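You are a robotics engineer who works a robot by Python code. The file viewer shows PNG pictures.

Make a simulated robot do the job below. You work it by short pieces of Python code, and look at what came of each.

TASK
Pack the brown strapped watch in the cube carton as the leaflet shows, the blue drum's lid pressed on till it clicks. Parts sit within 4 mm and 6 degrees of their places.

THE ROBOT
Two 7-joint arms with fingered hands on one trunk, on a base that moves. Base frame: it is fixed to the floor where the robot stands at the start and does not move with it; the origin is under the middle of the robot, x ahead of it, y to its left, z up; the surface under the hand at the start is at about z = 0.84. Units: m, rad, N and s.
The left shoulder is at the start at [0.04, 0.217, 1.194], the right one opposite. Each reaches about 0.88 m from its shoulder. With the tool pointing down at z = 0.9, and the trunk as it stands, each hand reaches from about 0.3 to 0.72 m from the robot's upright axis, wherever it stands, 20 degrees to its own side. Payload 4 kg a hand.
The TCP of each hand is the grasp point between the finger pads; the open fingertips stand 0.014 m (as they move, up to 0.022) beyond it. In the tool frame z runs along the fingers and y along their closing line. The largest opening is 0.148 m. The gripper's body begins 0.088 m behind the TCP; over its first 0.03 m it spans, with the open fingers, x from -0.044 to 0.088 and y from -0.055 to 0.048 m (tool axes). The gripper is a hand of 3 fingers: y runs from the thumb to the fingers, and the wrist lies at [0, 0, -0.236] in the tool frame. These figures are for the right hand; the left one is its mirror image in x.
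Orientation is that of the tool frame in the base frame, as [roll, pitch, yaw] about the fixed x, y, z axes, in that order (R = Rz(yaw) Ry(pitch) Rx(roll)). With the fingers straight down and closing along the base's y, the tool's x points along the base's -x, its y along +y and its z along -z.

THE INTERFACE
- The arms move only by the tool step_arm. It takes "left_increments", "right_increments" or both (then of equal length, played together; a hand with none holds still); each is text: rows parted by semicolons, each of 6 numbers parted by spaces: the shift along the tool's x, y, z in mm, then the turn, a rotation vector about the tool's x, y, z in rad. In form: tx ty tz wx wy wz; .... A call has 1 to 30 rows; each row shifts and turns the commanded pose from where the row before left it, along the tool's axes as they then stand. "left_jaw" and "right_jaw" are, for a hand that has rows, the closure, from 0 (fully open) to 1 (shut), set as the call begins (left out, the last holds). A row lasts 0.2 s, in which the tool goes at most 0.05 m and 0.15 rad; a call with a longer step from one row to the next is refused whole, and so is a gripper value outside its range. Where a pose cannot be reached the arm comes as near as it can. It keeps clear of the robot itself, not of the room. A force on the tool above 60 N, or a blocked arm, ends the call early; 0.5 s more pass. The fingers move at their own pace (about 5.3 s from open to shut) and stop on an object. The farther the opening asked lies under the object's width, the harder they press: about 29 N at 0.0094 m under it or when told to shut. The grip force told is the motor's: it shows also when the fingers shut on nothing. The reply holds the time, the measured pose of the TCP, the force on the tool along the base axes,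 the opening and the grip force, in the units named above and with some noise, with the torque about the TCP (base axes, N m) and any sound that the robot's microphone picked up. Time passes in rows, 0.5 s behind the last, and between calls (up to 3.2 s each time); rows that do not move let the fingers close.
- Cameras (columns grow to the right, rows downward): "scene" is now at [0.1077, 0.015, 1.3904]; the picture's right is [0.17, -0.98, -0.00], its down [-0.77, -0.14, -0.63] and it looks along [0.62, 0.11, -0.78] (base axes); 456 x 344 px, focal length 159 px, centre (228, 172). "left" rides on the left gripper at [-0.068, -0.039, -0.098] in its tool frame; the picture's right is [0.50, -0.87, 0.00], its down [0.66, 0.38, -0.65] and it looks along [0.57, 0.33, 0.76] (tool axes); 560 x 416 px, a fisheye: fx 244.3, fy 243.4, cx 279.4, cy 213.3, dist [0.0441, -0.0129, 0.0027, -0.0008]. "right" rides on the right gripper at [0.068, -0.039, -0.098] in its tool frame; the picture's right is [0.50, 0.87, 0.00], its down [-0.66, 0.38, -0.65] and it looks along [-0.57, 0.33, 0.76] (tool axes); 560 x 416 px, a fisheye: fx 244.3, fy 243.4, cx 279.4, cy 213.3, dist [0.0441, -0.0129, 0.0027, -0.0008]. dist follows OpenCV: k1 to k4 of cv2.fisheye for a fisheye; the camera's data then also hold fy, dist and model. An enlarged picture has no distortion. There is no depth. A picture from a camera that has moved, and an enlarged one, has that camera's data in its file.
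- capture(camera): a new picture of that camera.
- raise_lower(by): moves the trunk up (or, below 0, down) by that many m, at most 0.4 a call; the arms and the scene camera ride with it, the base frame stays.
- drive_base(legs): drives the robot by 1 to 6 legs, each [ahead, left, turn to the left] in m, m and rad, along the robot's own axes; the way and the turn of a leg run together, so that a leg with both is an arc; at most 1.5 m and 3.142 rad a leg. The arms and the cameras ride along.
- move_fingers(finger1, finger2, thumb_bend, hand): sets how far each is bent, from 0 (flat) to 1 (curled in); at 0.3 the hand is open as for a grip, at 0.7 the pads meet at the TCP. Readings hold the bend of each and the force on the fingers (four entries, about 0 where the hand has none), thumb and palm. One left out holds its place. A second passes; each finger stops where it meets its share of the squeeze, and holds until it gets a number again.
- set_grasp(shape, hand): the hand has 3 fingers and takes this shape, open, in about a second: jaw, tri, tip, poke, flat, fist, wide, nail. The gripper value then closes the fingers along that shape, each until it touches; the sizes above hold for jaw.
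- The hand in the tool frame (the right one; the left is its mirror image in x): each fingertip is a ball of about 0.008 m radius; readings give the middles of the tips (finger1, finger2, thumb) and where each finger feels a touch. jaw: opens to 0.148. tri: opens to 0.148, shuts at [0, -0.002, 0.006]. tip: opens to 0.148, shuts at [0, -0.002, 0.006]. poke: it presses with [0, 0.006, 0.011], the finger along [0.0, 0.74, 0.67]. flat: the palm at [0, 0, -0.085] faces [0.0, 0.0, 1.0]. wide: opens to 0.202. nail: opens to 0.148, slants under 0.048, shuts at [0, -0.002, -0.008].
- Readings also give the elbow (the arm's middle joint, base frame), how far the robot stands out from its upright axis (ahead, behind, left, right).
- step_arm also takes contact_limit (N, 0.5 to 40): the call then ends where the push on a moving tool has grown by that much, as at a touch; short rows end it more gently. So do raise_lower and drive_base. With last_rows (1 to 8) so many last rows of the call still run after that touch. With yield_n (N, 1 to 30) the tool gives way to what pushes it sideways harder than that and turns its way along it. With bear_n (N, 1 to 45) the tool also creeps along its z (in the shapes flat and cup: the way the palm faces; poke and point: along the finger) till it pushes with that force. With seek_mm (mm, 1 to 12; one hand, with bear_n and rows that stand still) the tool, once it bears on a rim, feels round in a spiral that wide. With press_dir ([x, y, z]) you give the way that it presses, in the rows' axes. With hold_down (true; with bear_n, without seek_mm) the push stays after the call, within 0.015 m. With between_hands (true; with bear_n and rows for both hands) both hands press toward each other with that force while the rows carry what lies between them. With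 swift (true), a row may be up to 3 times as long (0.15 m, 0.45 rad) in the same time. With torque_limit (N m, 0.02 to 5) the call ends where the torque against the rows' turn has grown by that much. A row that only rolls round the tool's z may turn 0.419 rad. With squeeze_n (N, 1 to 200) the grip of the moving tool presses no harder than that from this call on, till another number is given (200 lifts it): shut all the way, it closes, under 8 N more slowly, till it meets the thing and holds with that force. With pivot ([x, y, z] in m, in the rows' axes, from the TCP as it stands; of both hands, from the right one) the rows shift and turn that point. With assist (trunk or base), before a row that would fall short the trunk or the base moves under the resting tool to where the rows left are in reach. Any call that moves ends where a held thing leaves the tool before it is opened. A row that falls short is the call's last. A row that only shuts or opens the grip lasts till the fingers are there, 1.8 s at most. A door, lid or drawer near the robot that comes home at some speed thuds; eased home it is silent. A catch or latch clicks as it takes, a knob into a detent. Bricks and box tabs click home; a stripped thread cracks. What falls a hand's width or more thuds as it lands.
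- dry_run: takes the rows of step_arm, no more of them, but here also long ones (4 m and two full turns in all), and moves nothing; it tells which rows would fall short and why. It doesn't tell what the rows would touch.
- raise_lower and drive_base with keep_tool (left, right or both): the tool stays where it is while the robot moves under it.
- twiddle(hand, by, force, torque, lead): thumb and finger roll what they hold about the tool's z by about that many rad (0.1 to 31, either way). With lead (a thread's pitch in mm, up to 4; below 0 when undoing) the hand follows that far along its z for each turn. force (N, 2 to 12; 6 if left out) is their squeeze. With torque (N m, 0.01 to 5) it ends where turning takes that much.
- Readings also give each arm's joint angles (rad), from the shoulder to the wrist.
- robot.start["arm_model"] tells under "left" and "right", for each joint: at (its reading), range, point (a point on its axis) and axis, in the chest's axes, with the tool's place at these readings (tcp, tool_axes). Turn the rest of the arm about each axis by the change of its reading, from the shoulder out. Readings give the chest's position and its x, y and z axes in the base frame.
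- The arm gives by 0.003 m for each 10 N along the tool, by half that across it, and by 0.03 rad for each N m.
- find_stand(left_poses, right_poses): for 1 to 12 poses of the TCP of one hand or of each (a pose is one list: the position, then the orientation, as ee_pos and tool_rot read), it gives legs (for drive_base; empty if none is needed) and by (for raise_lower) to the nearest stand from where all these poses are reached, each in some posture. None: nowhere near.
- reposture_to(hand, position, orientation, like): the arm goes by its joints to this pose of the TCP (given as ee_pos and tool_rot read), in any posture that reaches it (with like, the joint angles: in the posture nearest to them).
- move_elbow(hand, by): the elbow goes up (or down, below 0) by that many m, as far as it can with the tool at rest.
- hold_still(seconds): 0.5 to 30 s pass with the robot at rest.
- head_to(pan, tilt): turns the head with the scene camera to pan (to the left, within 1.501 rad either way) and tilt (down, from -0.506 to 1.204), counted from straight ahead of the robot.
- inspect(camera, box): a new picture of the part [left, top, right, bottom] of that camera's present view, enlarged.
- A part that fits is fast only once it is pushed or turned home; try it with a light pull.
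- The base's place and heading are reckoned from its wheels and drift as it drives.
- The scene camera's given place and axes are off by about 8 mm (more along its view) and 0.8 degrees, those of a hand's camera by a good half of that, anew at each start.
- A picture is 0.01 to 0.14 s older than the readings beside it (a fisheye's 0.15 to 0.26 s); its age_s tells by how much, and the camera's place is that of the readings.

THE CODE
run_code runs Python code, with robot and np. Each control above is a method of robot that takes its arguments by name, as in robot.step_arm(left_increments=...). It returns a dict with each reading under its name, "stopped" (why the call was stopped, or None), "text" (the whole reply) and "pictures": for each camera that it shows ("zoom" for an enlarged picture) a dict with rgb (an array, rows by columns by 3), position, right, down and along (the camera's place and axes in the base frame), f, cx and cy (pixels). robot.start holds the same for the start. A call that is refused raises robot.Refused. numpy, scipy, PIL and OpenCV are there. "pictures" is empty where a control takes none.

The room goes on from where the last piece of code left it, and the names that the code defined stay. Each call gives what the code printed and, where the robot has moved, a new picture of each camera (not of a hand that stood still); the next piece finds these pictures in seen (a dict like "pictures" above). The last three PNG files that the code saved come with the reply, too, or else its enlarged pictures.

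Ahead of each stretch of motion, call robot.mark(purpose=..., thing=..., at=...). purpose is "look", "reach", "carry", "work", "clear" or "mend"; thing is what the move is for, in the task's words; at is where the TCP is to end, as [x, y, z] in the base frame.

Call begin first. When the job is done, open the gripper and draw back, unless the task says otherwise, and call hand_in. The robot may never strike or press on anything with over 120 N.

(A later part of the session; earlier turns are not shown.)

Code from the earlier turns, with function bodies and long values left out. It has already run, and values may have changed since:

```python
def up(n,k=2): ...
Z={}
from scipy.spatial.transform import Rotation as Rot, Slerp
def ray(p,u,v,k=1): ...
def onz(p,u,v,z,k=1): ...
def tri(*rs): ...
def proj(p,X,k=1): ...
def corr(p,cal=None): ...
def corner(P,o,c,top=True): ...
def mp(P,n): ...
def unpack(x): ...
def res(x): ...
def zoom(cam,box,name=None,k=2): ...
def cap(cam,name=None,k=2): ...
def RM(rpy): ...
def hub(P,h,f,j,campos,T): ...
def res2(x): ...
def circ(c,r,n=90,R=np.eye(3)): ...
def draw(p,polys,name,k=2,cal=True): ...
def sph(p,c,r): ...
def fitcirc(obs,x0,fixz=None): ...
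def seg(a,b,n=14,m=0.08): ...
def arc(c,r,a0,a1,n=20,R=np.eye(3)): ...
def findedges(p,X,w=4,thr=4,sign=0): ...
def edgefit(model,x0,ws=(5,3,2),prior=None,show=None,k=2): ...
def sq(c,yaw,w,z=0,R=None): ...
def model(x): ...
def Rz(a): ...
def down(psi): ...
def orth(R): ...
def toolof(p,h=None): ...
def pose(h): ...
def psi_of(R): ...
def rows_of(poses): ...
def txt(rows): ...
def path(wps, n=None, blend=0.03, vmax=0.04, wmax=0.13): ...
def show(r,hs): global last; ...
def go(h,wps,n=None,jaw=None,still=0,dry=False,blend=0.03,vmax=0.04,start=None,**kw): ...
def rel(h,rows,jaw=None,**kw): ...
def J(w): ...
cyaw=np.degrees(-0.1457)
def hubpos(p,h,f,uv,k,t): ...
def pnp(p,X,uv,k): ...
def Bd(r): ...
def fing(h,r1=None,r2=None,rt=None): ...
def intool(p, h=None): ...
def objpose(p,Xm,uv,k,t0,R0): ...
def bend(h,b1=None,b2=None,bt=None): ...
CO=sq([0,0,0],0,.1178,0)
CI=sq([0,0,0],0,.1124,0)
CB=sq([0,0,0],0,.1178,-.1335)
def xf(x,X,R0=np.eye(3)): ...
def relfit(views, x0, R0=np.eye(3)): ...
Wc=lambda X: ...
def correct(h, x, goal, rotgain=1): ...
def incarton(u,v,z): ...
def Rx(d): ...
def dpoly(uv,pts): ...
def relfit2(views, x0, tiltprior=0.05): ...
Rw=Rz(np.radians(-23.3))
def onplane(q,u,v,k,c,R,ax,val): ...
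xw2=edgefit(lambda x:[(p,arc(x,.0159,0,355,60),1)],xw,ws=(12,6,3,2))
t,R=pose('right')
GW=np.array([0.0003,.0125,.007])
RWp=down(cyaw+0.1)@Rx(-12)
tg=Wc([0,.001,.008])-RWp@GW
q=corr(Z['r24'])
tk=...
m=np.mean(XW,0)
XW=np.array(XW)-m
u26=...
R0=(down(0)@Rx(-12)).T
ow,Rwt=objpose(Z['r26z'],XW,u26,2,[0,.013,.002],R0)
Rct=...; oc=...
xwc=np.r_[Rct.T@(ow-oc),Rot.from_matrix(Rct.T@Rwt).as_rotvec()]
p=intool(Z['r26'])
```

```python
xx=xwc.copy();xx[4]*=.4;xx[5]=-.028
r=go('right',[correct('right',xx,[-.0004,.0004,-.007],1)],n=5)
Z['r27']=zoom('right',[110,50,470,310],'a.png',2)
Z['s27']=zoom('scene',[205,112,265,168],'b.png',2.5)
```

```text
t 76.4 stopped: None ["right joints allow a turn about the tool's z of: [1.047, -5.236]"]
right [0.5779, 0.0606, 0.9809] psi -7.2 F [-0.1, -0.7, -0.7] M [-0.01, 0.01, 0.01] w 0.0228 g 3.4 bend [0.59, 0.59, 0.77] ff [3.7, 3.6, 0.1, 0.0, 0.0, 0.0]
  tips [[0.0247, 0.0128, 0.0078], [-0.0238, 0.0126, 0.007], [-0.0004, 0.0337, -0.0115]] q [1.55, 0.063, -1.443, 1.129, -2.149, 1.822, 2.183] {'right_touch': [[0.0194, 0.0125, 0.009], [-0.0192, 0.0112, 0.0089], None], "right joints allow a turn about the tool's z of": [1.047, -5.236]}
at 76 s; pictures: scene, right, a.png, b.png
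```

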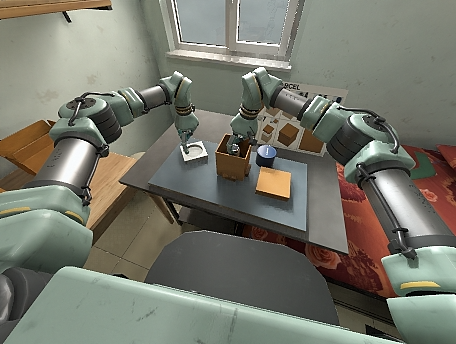

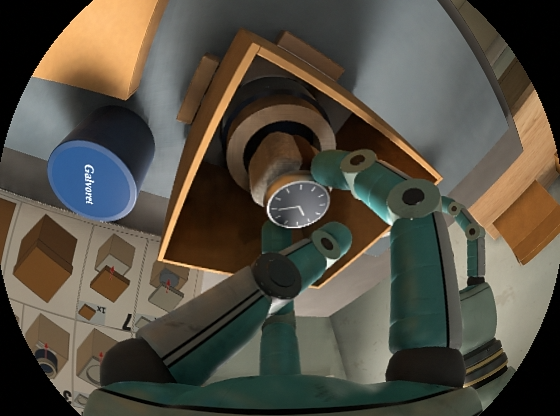

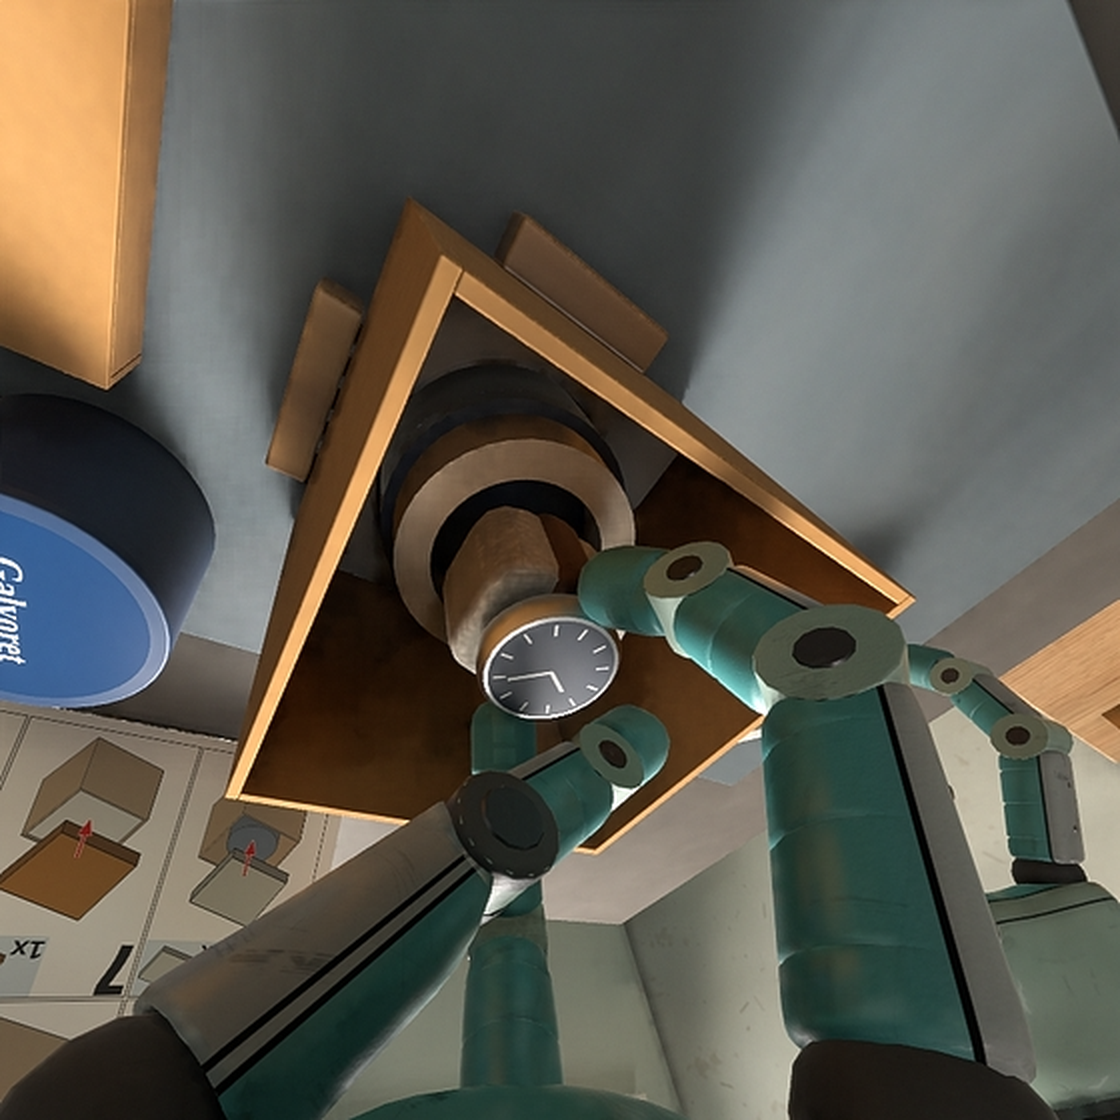

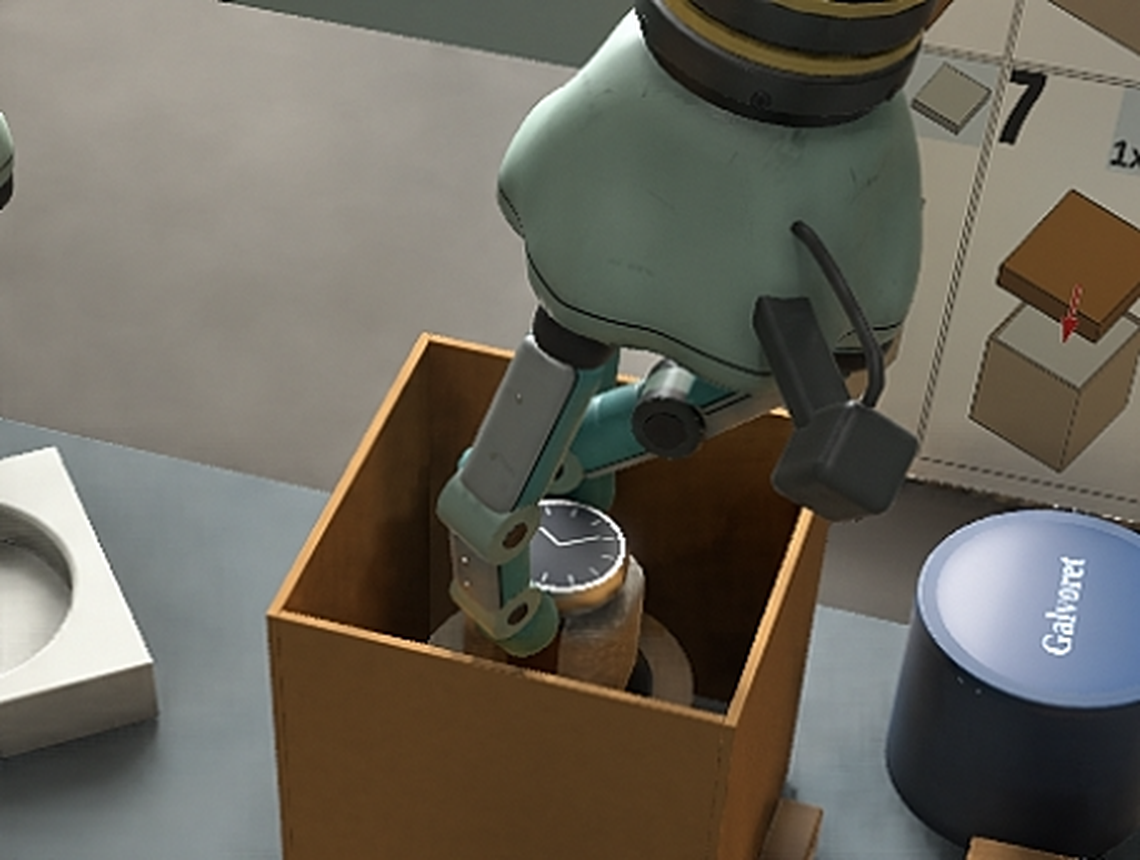

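```python
oc,Rct=objpose(Z['r27'],[CO[0],CO[1],CI[1],CO[2],CI[2],CO[3],CI[3],CB[2]],[(597,854),(225,798),(243,793),(443,254),(456,293),(916,598),(895,600),(410,197)],2,[0,.013,-.005],R0)
xwc=np.r_[Rct.T@(ow-oc),Rot.from_matrix(Rct.T@Rwt).as_rotvec()];print('watch in carton',xwc,'bottom',xf(xwc,[0,0,-.048]))
for s_ in(1,-1): print('knuckle',Rct.T@(np.array([s_*.0465,.026,-.041])-oc))
e=np.array([-.0004,.0004])-xwc[:2]
if np.linalg.norm(e)<.0025:
    t,R=pose('right');d=Rz(np.radians(cyaw))@np.r_[e,0]
    r=go('right',[(t+d+[0,0,-.005],R),(t+d+[0,0,-.0405-xwc[2]],R)],n=11,blend=.003,contact_limit=2)
    print(pose('right')[0]-t)
    Z['r28']=zoom('right',[110,50,470,350],'a.png',2)
    Z['s28']=zoom('scene',[205,112,265,168],'b.png',2.5)
```

```text
in tool [-0.0001  0.0126 -0.0062] psi rel 1.16 up [ 0.0101  0.1805 -0.9835] res [ 0.5 -0.9  1.8 -1.1 -1.5 -0.3  1.6 -0.  -1.6 -0.5 -1.6 -0.4  2.5  2.5 -2.2  0.8]
watch in carton [-0.0005  0.0003 -0.0091  0.0056 -0.0038  0.0079] bottom [-0.0003  0.0006 -0.0571]
knuckle [-0.0463  0.0059  0.0371]
knuckle [0.0466 0.0079 0.0362]
t 79.0 stopped: stopped in row 11 (right hand): the force on the tool changed by as much as was asked; the commanded pose now lies on the row's line, as far along as the tool got ["right joints allow a turn about the tool's z of: [1.047, -5.236]", "stopped in row 11 (right hand): the force on the tool changed by as much as was asked; the commanded pose now lies on the row's line, as far along as the tool got"]
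right [0.578, 0.0597, 0.9551] psi -6.5 F [-0.1, 0.4, 0.5] M [-0.01, 0.03, 0.01] w 0.0225 g 3.6 bend [0.59, 0.59, 0.77] ff [4.1, 4.0, 0.1, 0.1, 0.1, 0.0]
  tips [[0.0242, 0.0125, 0.0073], [-0.0238, 0.0126, 0.007], [-0.0004, 0.0337, -0.0115]] q [1.504, 0.065, -1.454, 1.131, -2.161, 1.784, 2.189] {'right_touch': [[0.019, 0.0122, 0.0097], [-0.0193, 0.011, 0.0087], None], "right joints allow a turn about the tool's z of": [1.047, -5.236]}
[-0.0001 -0.0003 -0.0268]
at 79 s; pictures: scene, right, a.png, b.png
```

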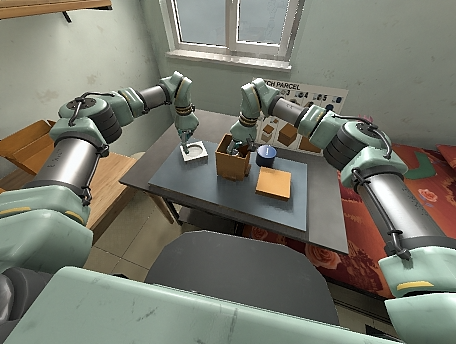

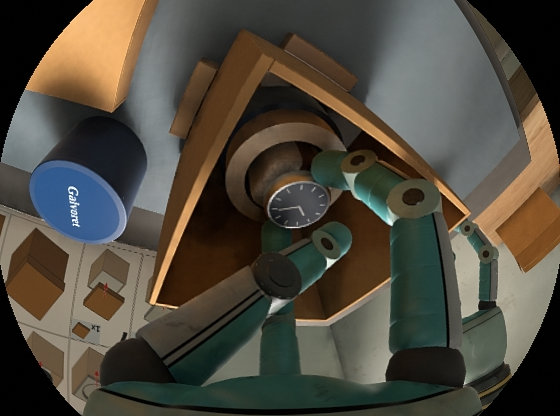

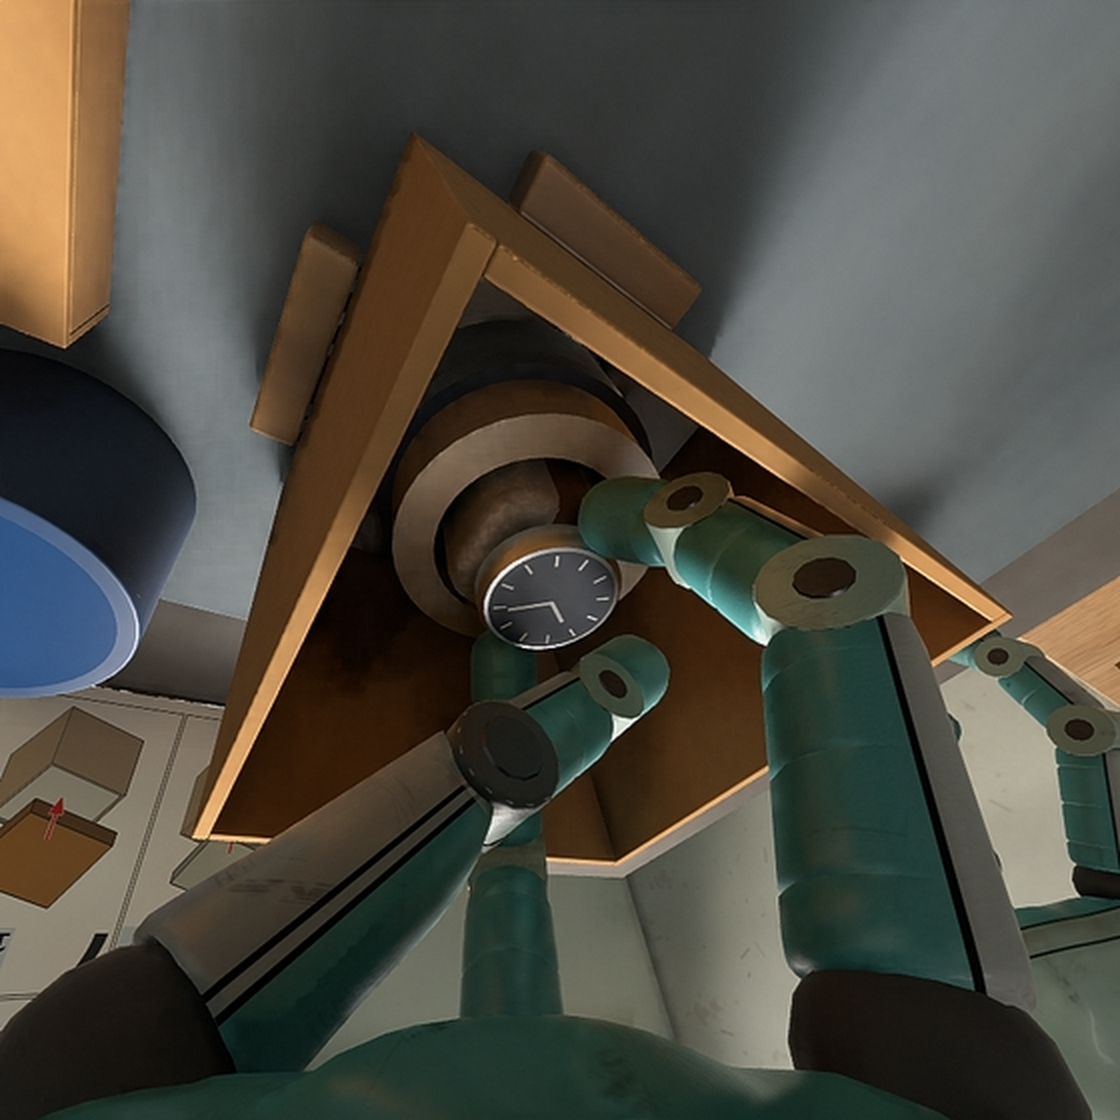

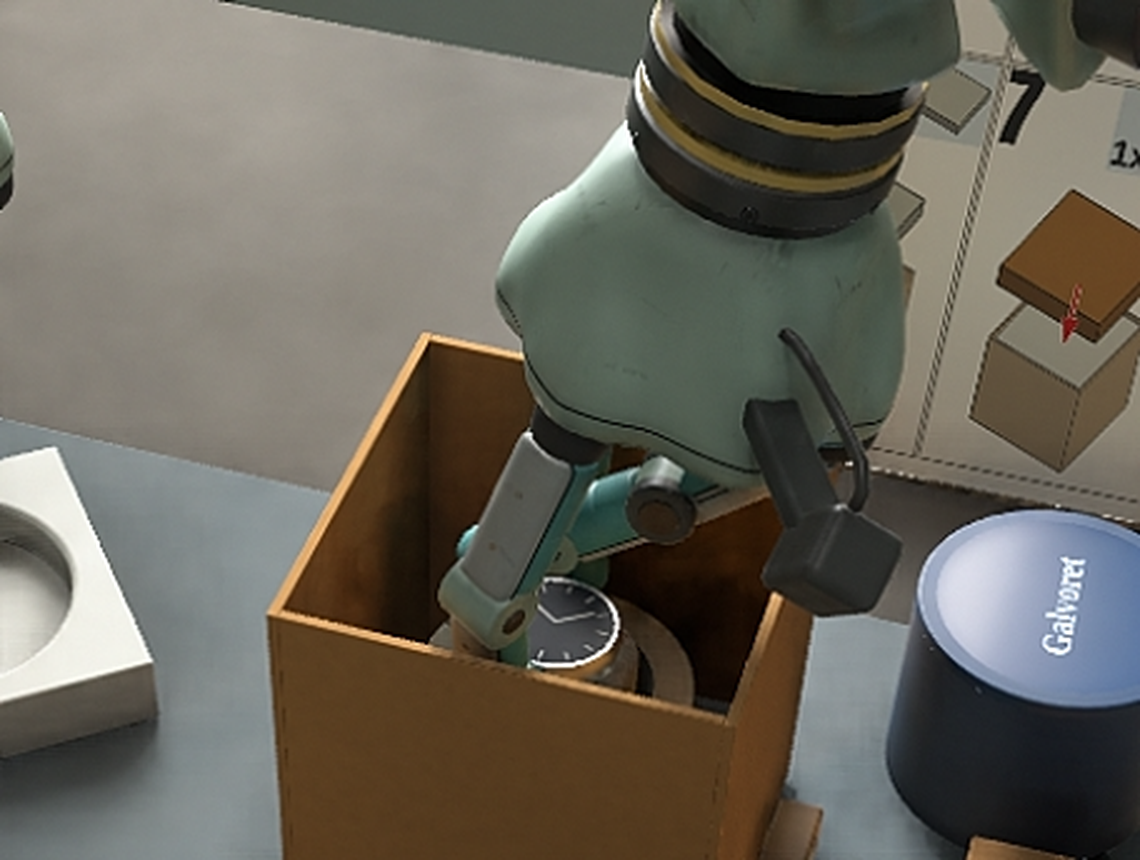

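```python
t,R=pose('right')
robot.mark(purpose='clear',thing='brown strapped watch',at=[t[0],t[1],1.03])
r=fing('right',.0325,.0325)
if max(r['right_finger forces'])<2.5:
    r=go('right',[([t[0],t[1],1.025],R)],n=6)
    Z['r29']=zoom('right',[150,10,430,270],'a.png',2)
    Z['s29']=zoom('scene',[212,128,258,163],'b.png',2.5)
q=corr(Z['rlid']);d=onz(q,459,988,.922,2)-onz(q,517,908,.922,2);print('text',np.degrees(np.arctan2(d[1],d[0])))
```

```text
t 80.4 stopped: None []
right [0.5777, 0.0599, 0.9555] psi -6.5 F [-0.4, -0.9, 1.3] M [-0.02, -0.04, 0.04] w 0.0225 g 0.7 bend [0.57, 0.55, 0.77] ff [0.6, 0.8, 0.0, 0.0, 0.0, 0.1]
  tips [[0.0281, 0.0164, 0.0055], [-0.0307, 0.0165, 0.0068], [-0.0004, 0.0337, -0.0115]] q [1.504, 0.065, -1.454, 1.133, -2.162, 1.784, 2.189] {'right_mean force': [-0.21, -0.12, 0.0], 'right_touch': [[0.0551, 0.0267, -0.0315], [-0.0557, 0.0257, -0.0321], None]}
  radii [0.0325 0.0349 0.0337]
t 81.1 stopped: stopped in row 2 (right hand): the held thing left the tool; the commanded pose is now the measured one ["right joints allow a turn about the tool's z of: [1.047, -5.236]", 'stopped in row 2 (right hand): the held thing left the tool; the commanded pose is now the measured one']
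right [0.5775, 0.0592, 0.9645] psi -6.5 F [0.1, 0.2, 0.6] M [0.01, -0.02, -0.02] w 0.0224 g 0.1 bend [0.57, 0.57, 0.77] ff [0.1, 0.1, 0.0, 0.1, 0.0, 0.1]
  tips [[0.028, 0.0168, 0.007], [-0.0282, 0.0161, 0.0054], [-0.0004, 0.0337, -0.0115]] q [1.522, 0.063, -1.452, 1.127, -2.154, 1.798, 2.183] {"right joints allow a turn about the tool's z of": [1.047, -5.236]}
text -4.875616840846644
at 81 s; pictures: scene, right, a.png, b.png
```

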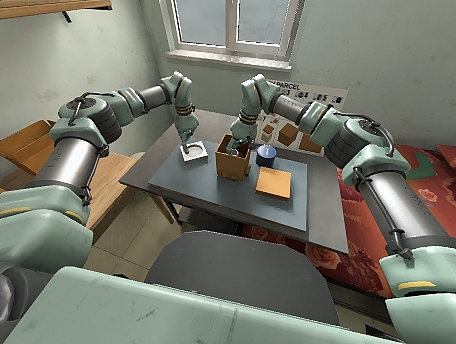

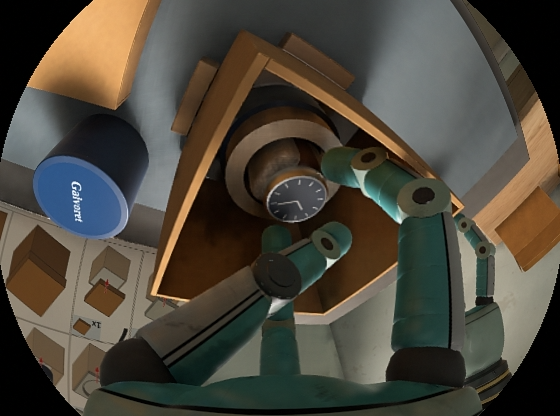

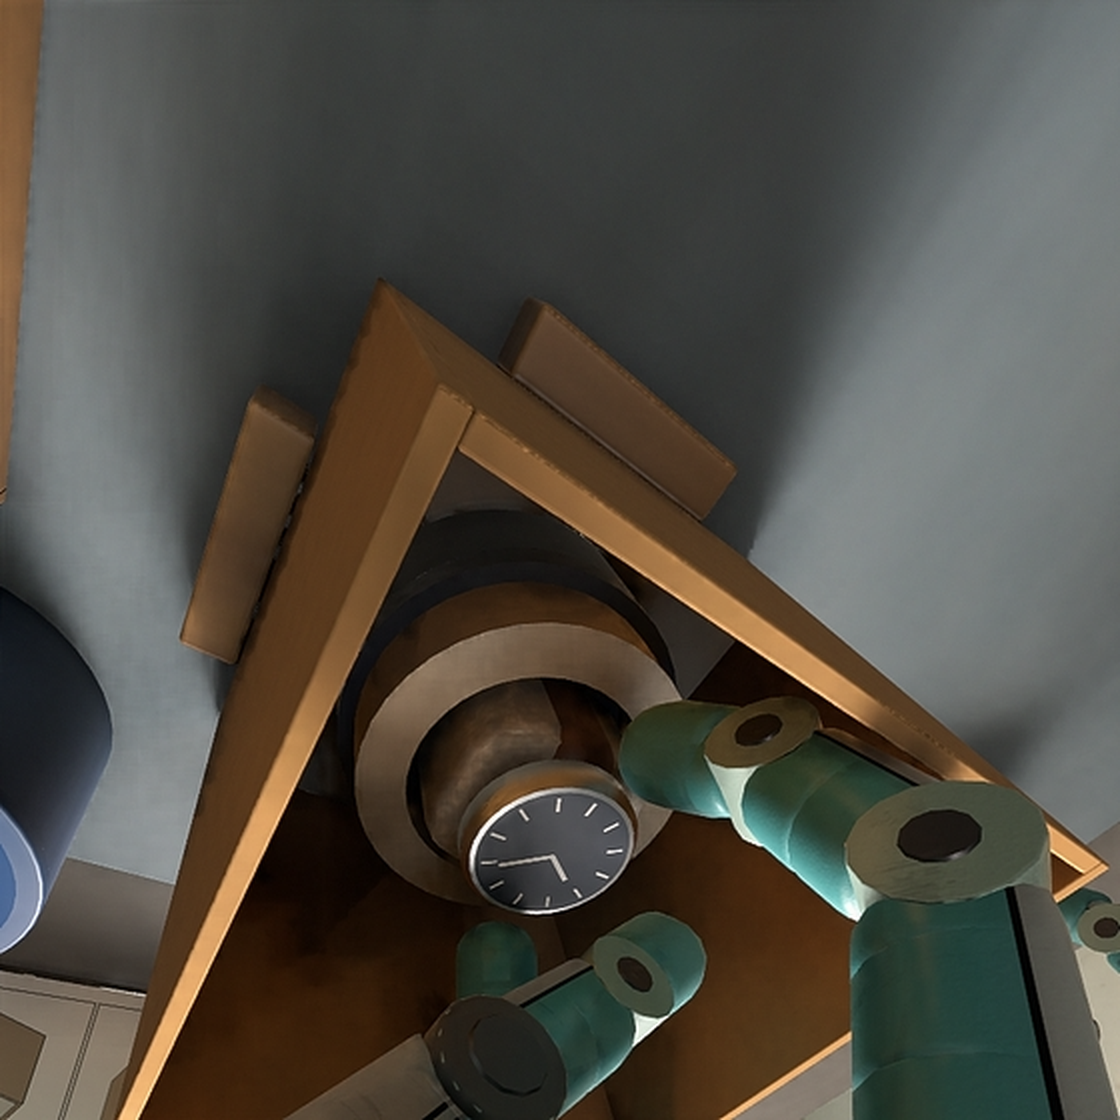

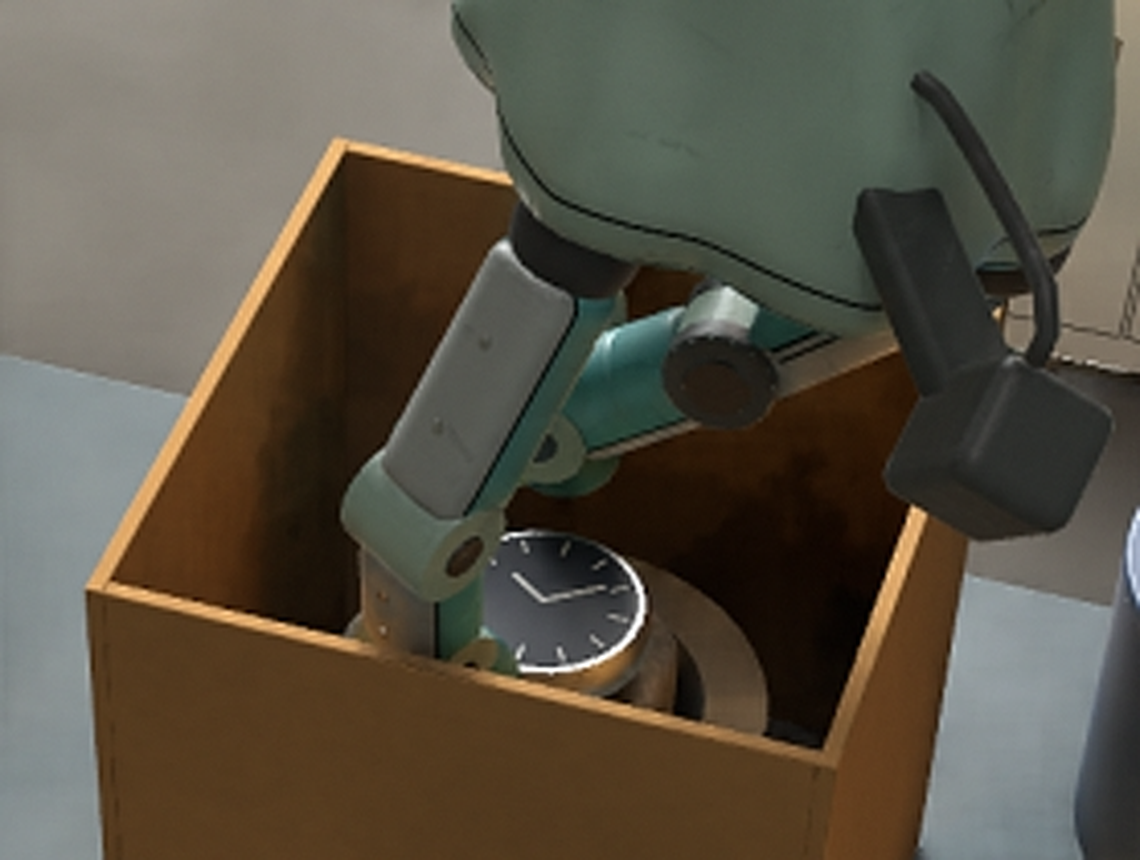

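```python
p=Z['r29'];q=corr(p)
xn=edgefit(lambda x:[(p,arc(x,.0376,150,320,40)),(p,arc(x,.0268,170,300,40))],Wc([0,0,-.06]),ws=(10,5,3,2))
xw3=edgefit(lambda x:[(p,arc(x,.0159,0,355,60),1)],onz(q,553,858,xn[2]+.0205,2),ws=(5,3,2))
d=onz(q,518,901,xw3[2],2)-onz(q,592,810,xw3[2],2);print('watch-neck',xw3-xn,'yaw',np.degrees(np.arctan2(d[1],d[0])),cyaw)
Dl=np.array([.645,-.0654,.9223]);GL=np.array([0,.0283,.006]);RLp=down(cyaw+45)@Rx(-5);RL=down(cyaw+45+3.4)@Rx(-5)
tgL=Dl-[0,0,.0075]-RL@GL
t,R=pose('right')
wp=[([t[0],t[1],1.05],R),([tgL[0],tgL[1],1.05],RL),(tgL+[0,0,.035],RL)]
go('right',wp+[(tgL,RL)],dry=True)
go('right',[(Wc([0,0,.085])-RLp@GL,RLp),(Wc([0,0,-.025])-RLp@GL,RLp)],dry=True)
```

```text
fit [0.578  0.072  0.9366] sd [0.0001 0.0001 0.0002] n 80 med 0.02
fit [0.5786 0.0735 0.958 ] sd [0.0002 0.0001 0.0002] n 60 med 0.01
watch-neck [0.0005 0.0015 0.0214] yaw -7.941456659641551 -8.347995075056094
16 right hand would fall short: row 11 (row 11: the arm is stretched; short by 0.007 m and 0.017 rad; another posture of the arm reaches the last pose; with assist the robot looks for a place from which the rows are in reach)
right fingertips at the last pose, as now bent (base frame): [[0.632, -0.095, 0.914], [0.675, -0.059, 0.915], [0.643, -0.064, 0.932]]
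12 every row is in reach
right fingertips at the last pose, as now bent (base frame): [[0.565, 0.042, 0.966], [0.61, 0.075, 0.967], [0.577, 0.072, 0.984]]
at 81 s; pictures: scene
```

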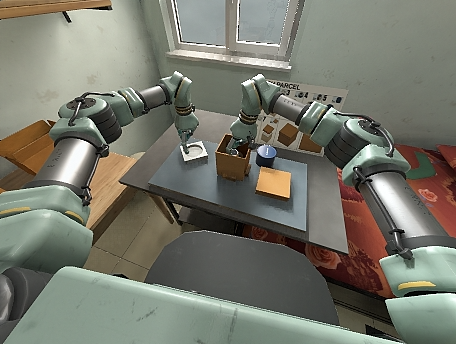

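```python
RLp=down(cyaw+45);RL=down(cyaw+45+3.4)
tgL=Dl-[0,0,.007]-RL@GL
wp=[([t[0],t[1],1.045],R),([.635,-.075,1.035],down(30)),(tgL+[0,0,.06],RL),(tgL+[0,0,.035],RL)]
rows=rows_of([(t,R)]+[(np.array(a),b) for a,b in wp+[(tgL,RL),(tgL+[0,0,.04],RL),([.61,-.08,1.08],RL),(Wc([0,0,.085])-RLp@GL,RLp),(Wc([0,0,-.025])-RLp@GL,RLp)]])
s_=robot.dry_run(right_increments=txt(rows))['text'];print(s_)
if s_.startswith('every'):
    robot.mark(purpose='reach',thing="blue drum's lid",at=list(tgL))
    r=go('right',wp,n=14,blend=.025,squeeze_n=27)
    r=fing('right',.066,.066)
    Z['r30']=zoom('right',[150,40,470,300],'a.png',2)
```

```text
every row is in reach
right fingertips at the last pose, as now bent (base frame): [[0.565, 0.042, 0.967], [0.61, 0.075, 0.968], [0.576, 0.073, 0.984]]
t 85.0 stopped: None ["right joints allow a turn about the tool's z of: [2.269, -3.84]"]
right [0.6637, -0.0889, 0.9565] psi 40.2 F [0.1, -0.2, 0.0] M [0.0, -0.02, -0.01] w 0.0224 g 0.1 bend [0.56, 0.56, 0.77] ff [0.0, 0.0, 0.0, 0.1, 0.0, 0.0]
  tips [[0.0288, 0.0178, 0.0063], [-0.029, 0.0178, 0.0059], [-0.0004, 0.0337, -0.0115]] q [1.616, 0.073, -1.721, 0.651, -2.005, 1.831, 0.862] {"right joints allow a turn about the tool's z of": [2.269, -3.84]}
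t 85.9 stopped: None []
right [0.6638, -0.0891, 0.9567] psi 40.2 F [-0.7, -0.3, -0.8] M [0.0, 0.0, -0.01] w 0.0449 g 0.1 bend [0.39, 0.39, 0.8] ff [0.0, 0.0, 0.1, 0.0, 0.0, 0.0]
  tips [[0.0574, 0.0332, 0.0059], [-0.0569, 0.0327, 0.0057], [-0.0004, 0.0337, -0.0115]] q [1.616, 0.073, -1.721, 0.649, -2.005, 1.831, 0.862] {'right_mean force': [-0.11, 0.06, -0.04]}
  radii [0.0663 0.0656 0.0337]
at 86 s; pictures: scene, right, a.png
```

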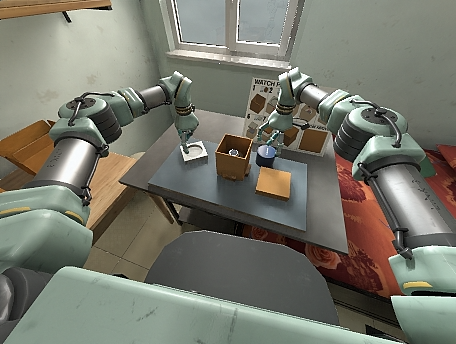

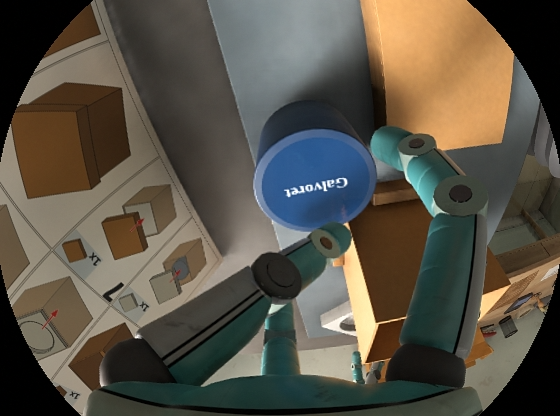

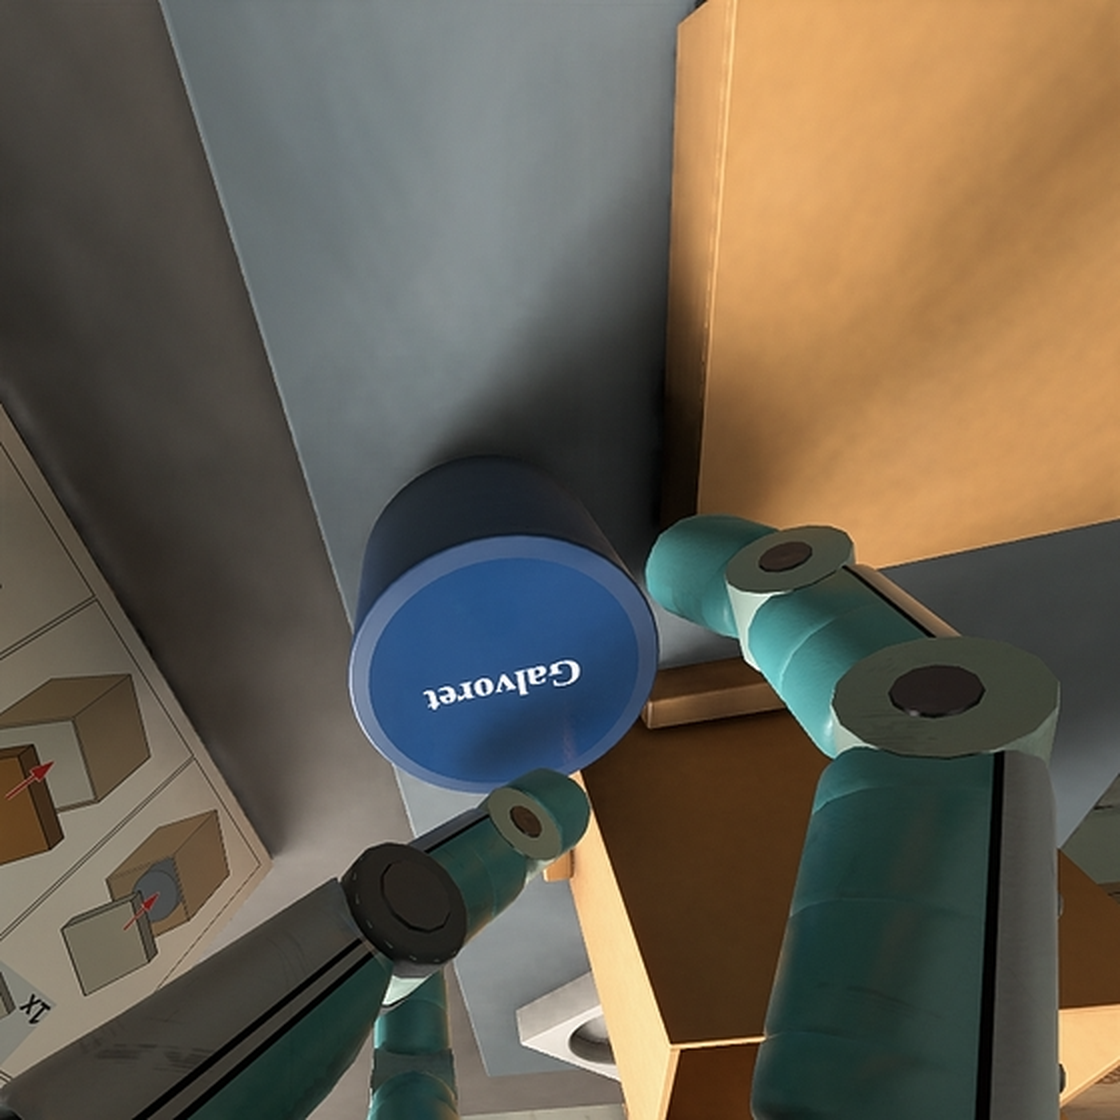

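```python
p=Z['r30']
xl=edgefit(lambda x:[(p,arc(x,.0413,150,440,70))],Dl,ws=(8,4,2))
Z['s30']=zoom('scene',[212,128,258,163],'b.png',2.5)
tgL=xl-[0,0,.0068]-RL@np.array([0,.0275,.006])
r=go('right',[(tgL,RL)],n=6,contact_limit=2.5)
if r['stopped'] is None:
    r=fing('right',.043,.043)
Z['r31']=zoom('right',[150,40,470,300],'a.png',2)
```

```text
fit [ 0.6448 -0.066   0.9203] sd [0.0001 0.0001 0.0002] n 68 med 0.24
t 88.0 stopped: None ["right joints allow a turn about the tool's z of: [2.269, -3.84]"]
right [0.6645, -0.085, 0.92] psi 40.2 F [0.5, 0.7, 0.4] M [0.06, 0.02, -0.04] w 0.0455 g 1.0 bend [0.38, 0.38, 0.81] ff [0.0, 0.0, 0.0, 0.0, 1.0, 0.0]
  tips [[0.058, 0.0329, 0.006], [-0.0575, 0.0334, 0.0059], [-0.0004, 0.0337, -0.0115]] q [1.553, 0.056, -1.717, 0.613, -2.009, 1.766, 0.876] {'right_touch': [None, None, [0.0002, 0.0351, -0.0022]], "right joints allow a turn about the tool's z of": [2.269, -3.84]}
t 89.0 stopped: None []
right [0.6644, -0.0853, 0.9197] psi 40.1 F [0.4, -0.1, 0.4] M [0.06, 0.01, -0.02] w 0.0362 g 9.5 bend [0.46, 0.46, 0.81] ff [8.8, 8.9, 0.2, 0.0, 2.0, 0.0]
  tips [[0.0466, 0.022, 0.0075], [-0.0469, 0.023, 0.0075], [-0.0004, 0.0337, -0.0115]] q [1.553, 0.056, -1.717, 0.613, -2.009, 1.768, 0.874] {'right_mean force': [0.25, 0.09, 1.02], 'right_touch': [[0.0405, 0.0225, 0.0069], [-0.0418, 0.0219, 0.0073], [0.0003, 0.0359, -0.0022]]}
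  radii [0.0515 0.0522 0.0337]
at 89 s; pictures: scene, right, b.png, a.png
```

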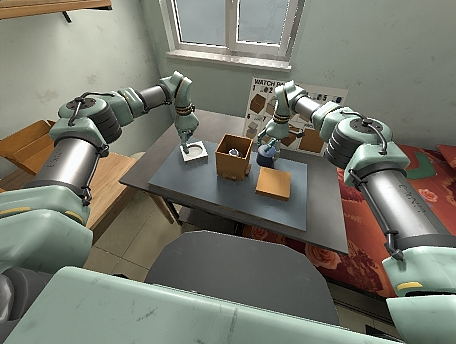

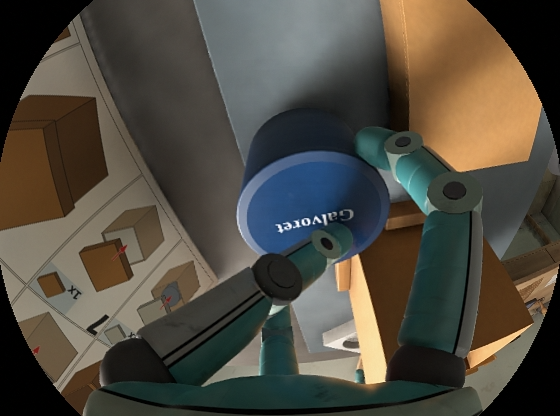

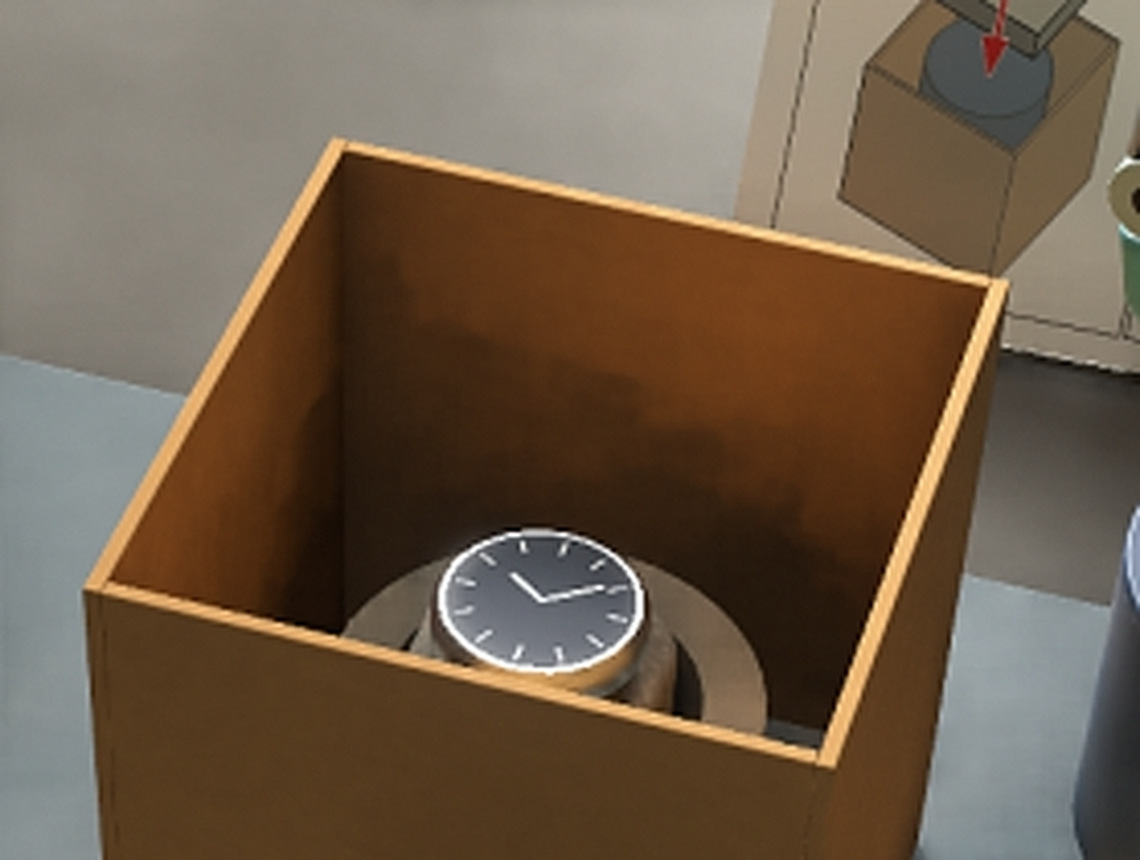

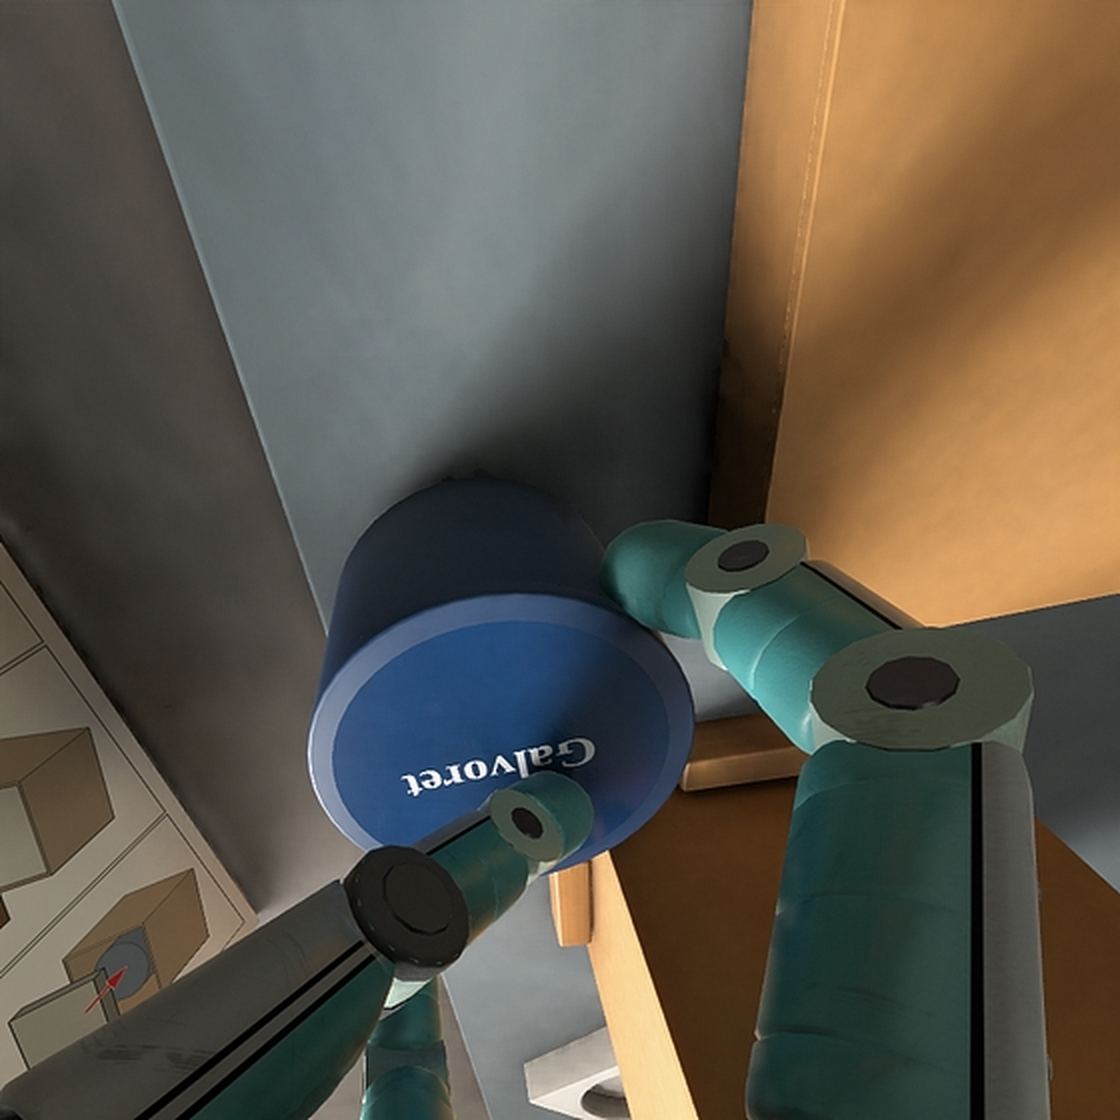

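```python
t,R=pose('right');GT=np.array([0,.0235,-.002])
tg=Wc([-.001,.002,.042])-RLp@GT
robot.mark(purpose='carry',thing="blue drum's lid",at=list(Wc([0,.001,-.014])-RLp@GT))
r=go('right',[(t+[0,0,.045],R),([.61,-.08,1.085],RLp),([tg[0],tg[1],1.085],RLp),(tg,RLp)],n=19,blend=.028)
Z['r32']=zoom('right',[130,30,490,310],'a.png',2)
Z['s32']=zoom('scene',[205,112,265,168],'b.png',2.5)
```

```text
t 94.0 stopped: None ["right joints allow a turn about the tool's z of: [1.92, -4.189]"]
right [0.5937, 0.0546, 1.0323] psi 36.5 F [0.7, 0.3, -0.5] M [0.0, 0.0, -0.05] w 0.0361 g 9.2 bend [0.46, 0.46, 0.8] ff [8.9, 8.9, 0.0, 0.0, 0.4, 0.0]
  tips [[0.0457, 0.0232, 0.0072], [-0.0469, 0.023, 0.0075], [-0.0004, 0.0337, -0.0115]] q [1.738, -0.096, -1.644, 0.831, -2.033, 1.962, 1.216] {'right_touch': [[0.0416, 0.0217, 0.0071], [-0.042, 0.0214, 0.0064], [-0.0022, 0.035, -0.002]], "right joints allow a turn about the tool's z of": [1.92, -4.189]}
at 94 s; pictures: scene, right, a.png, b.png
```

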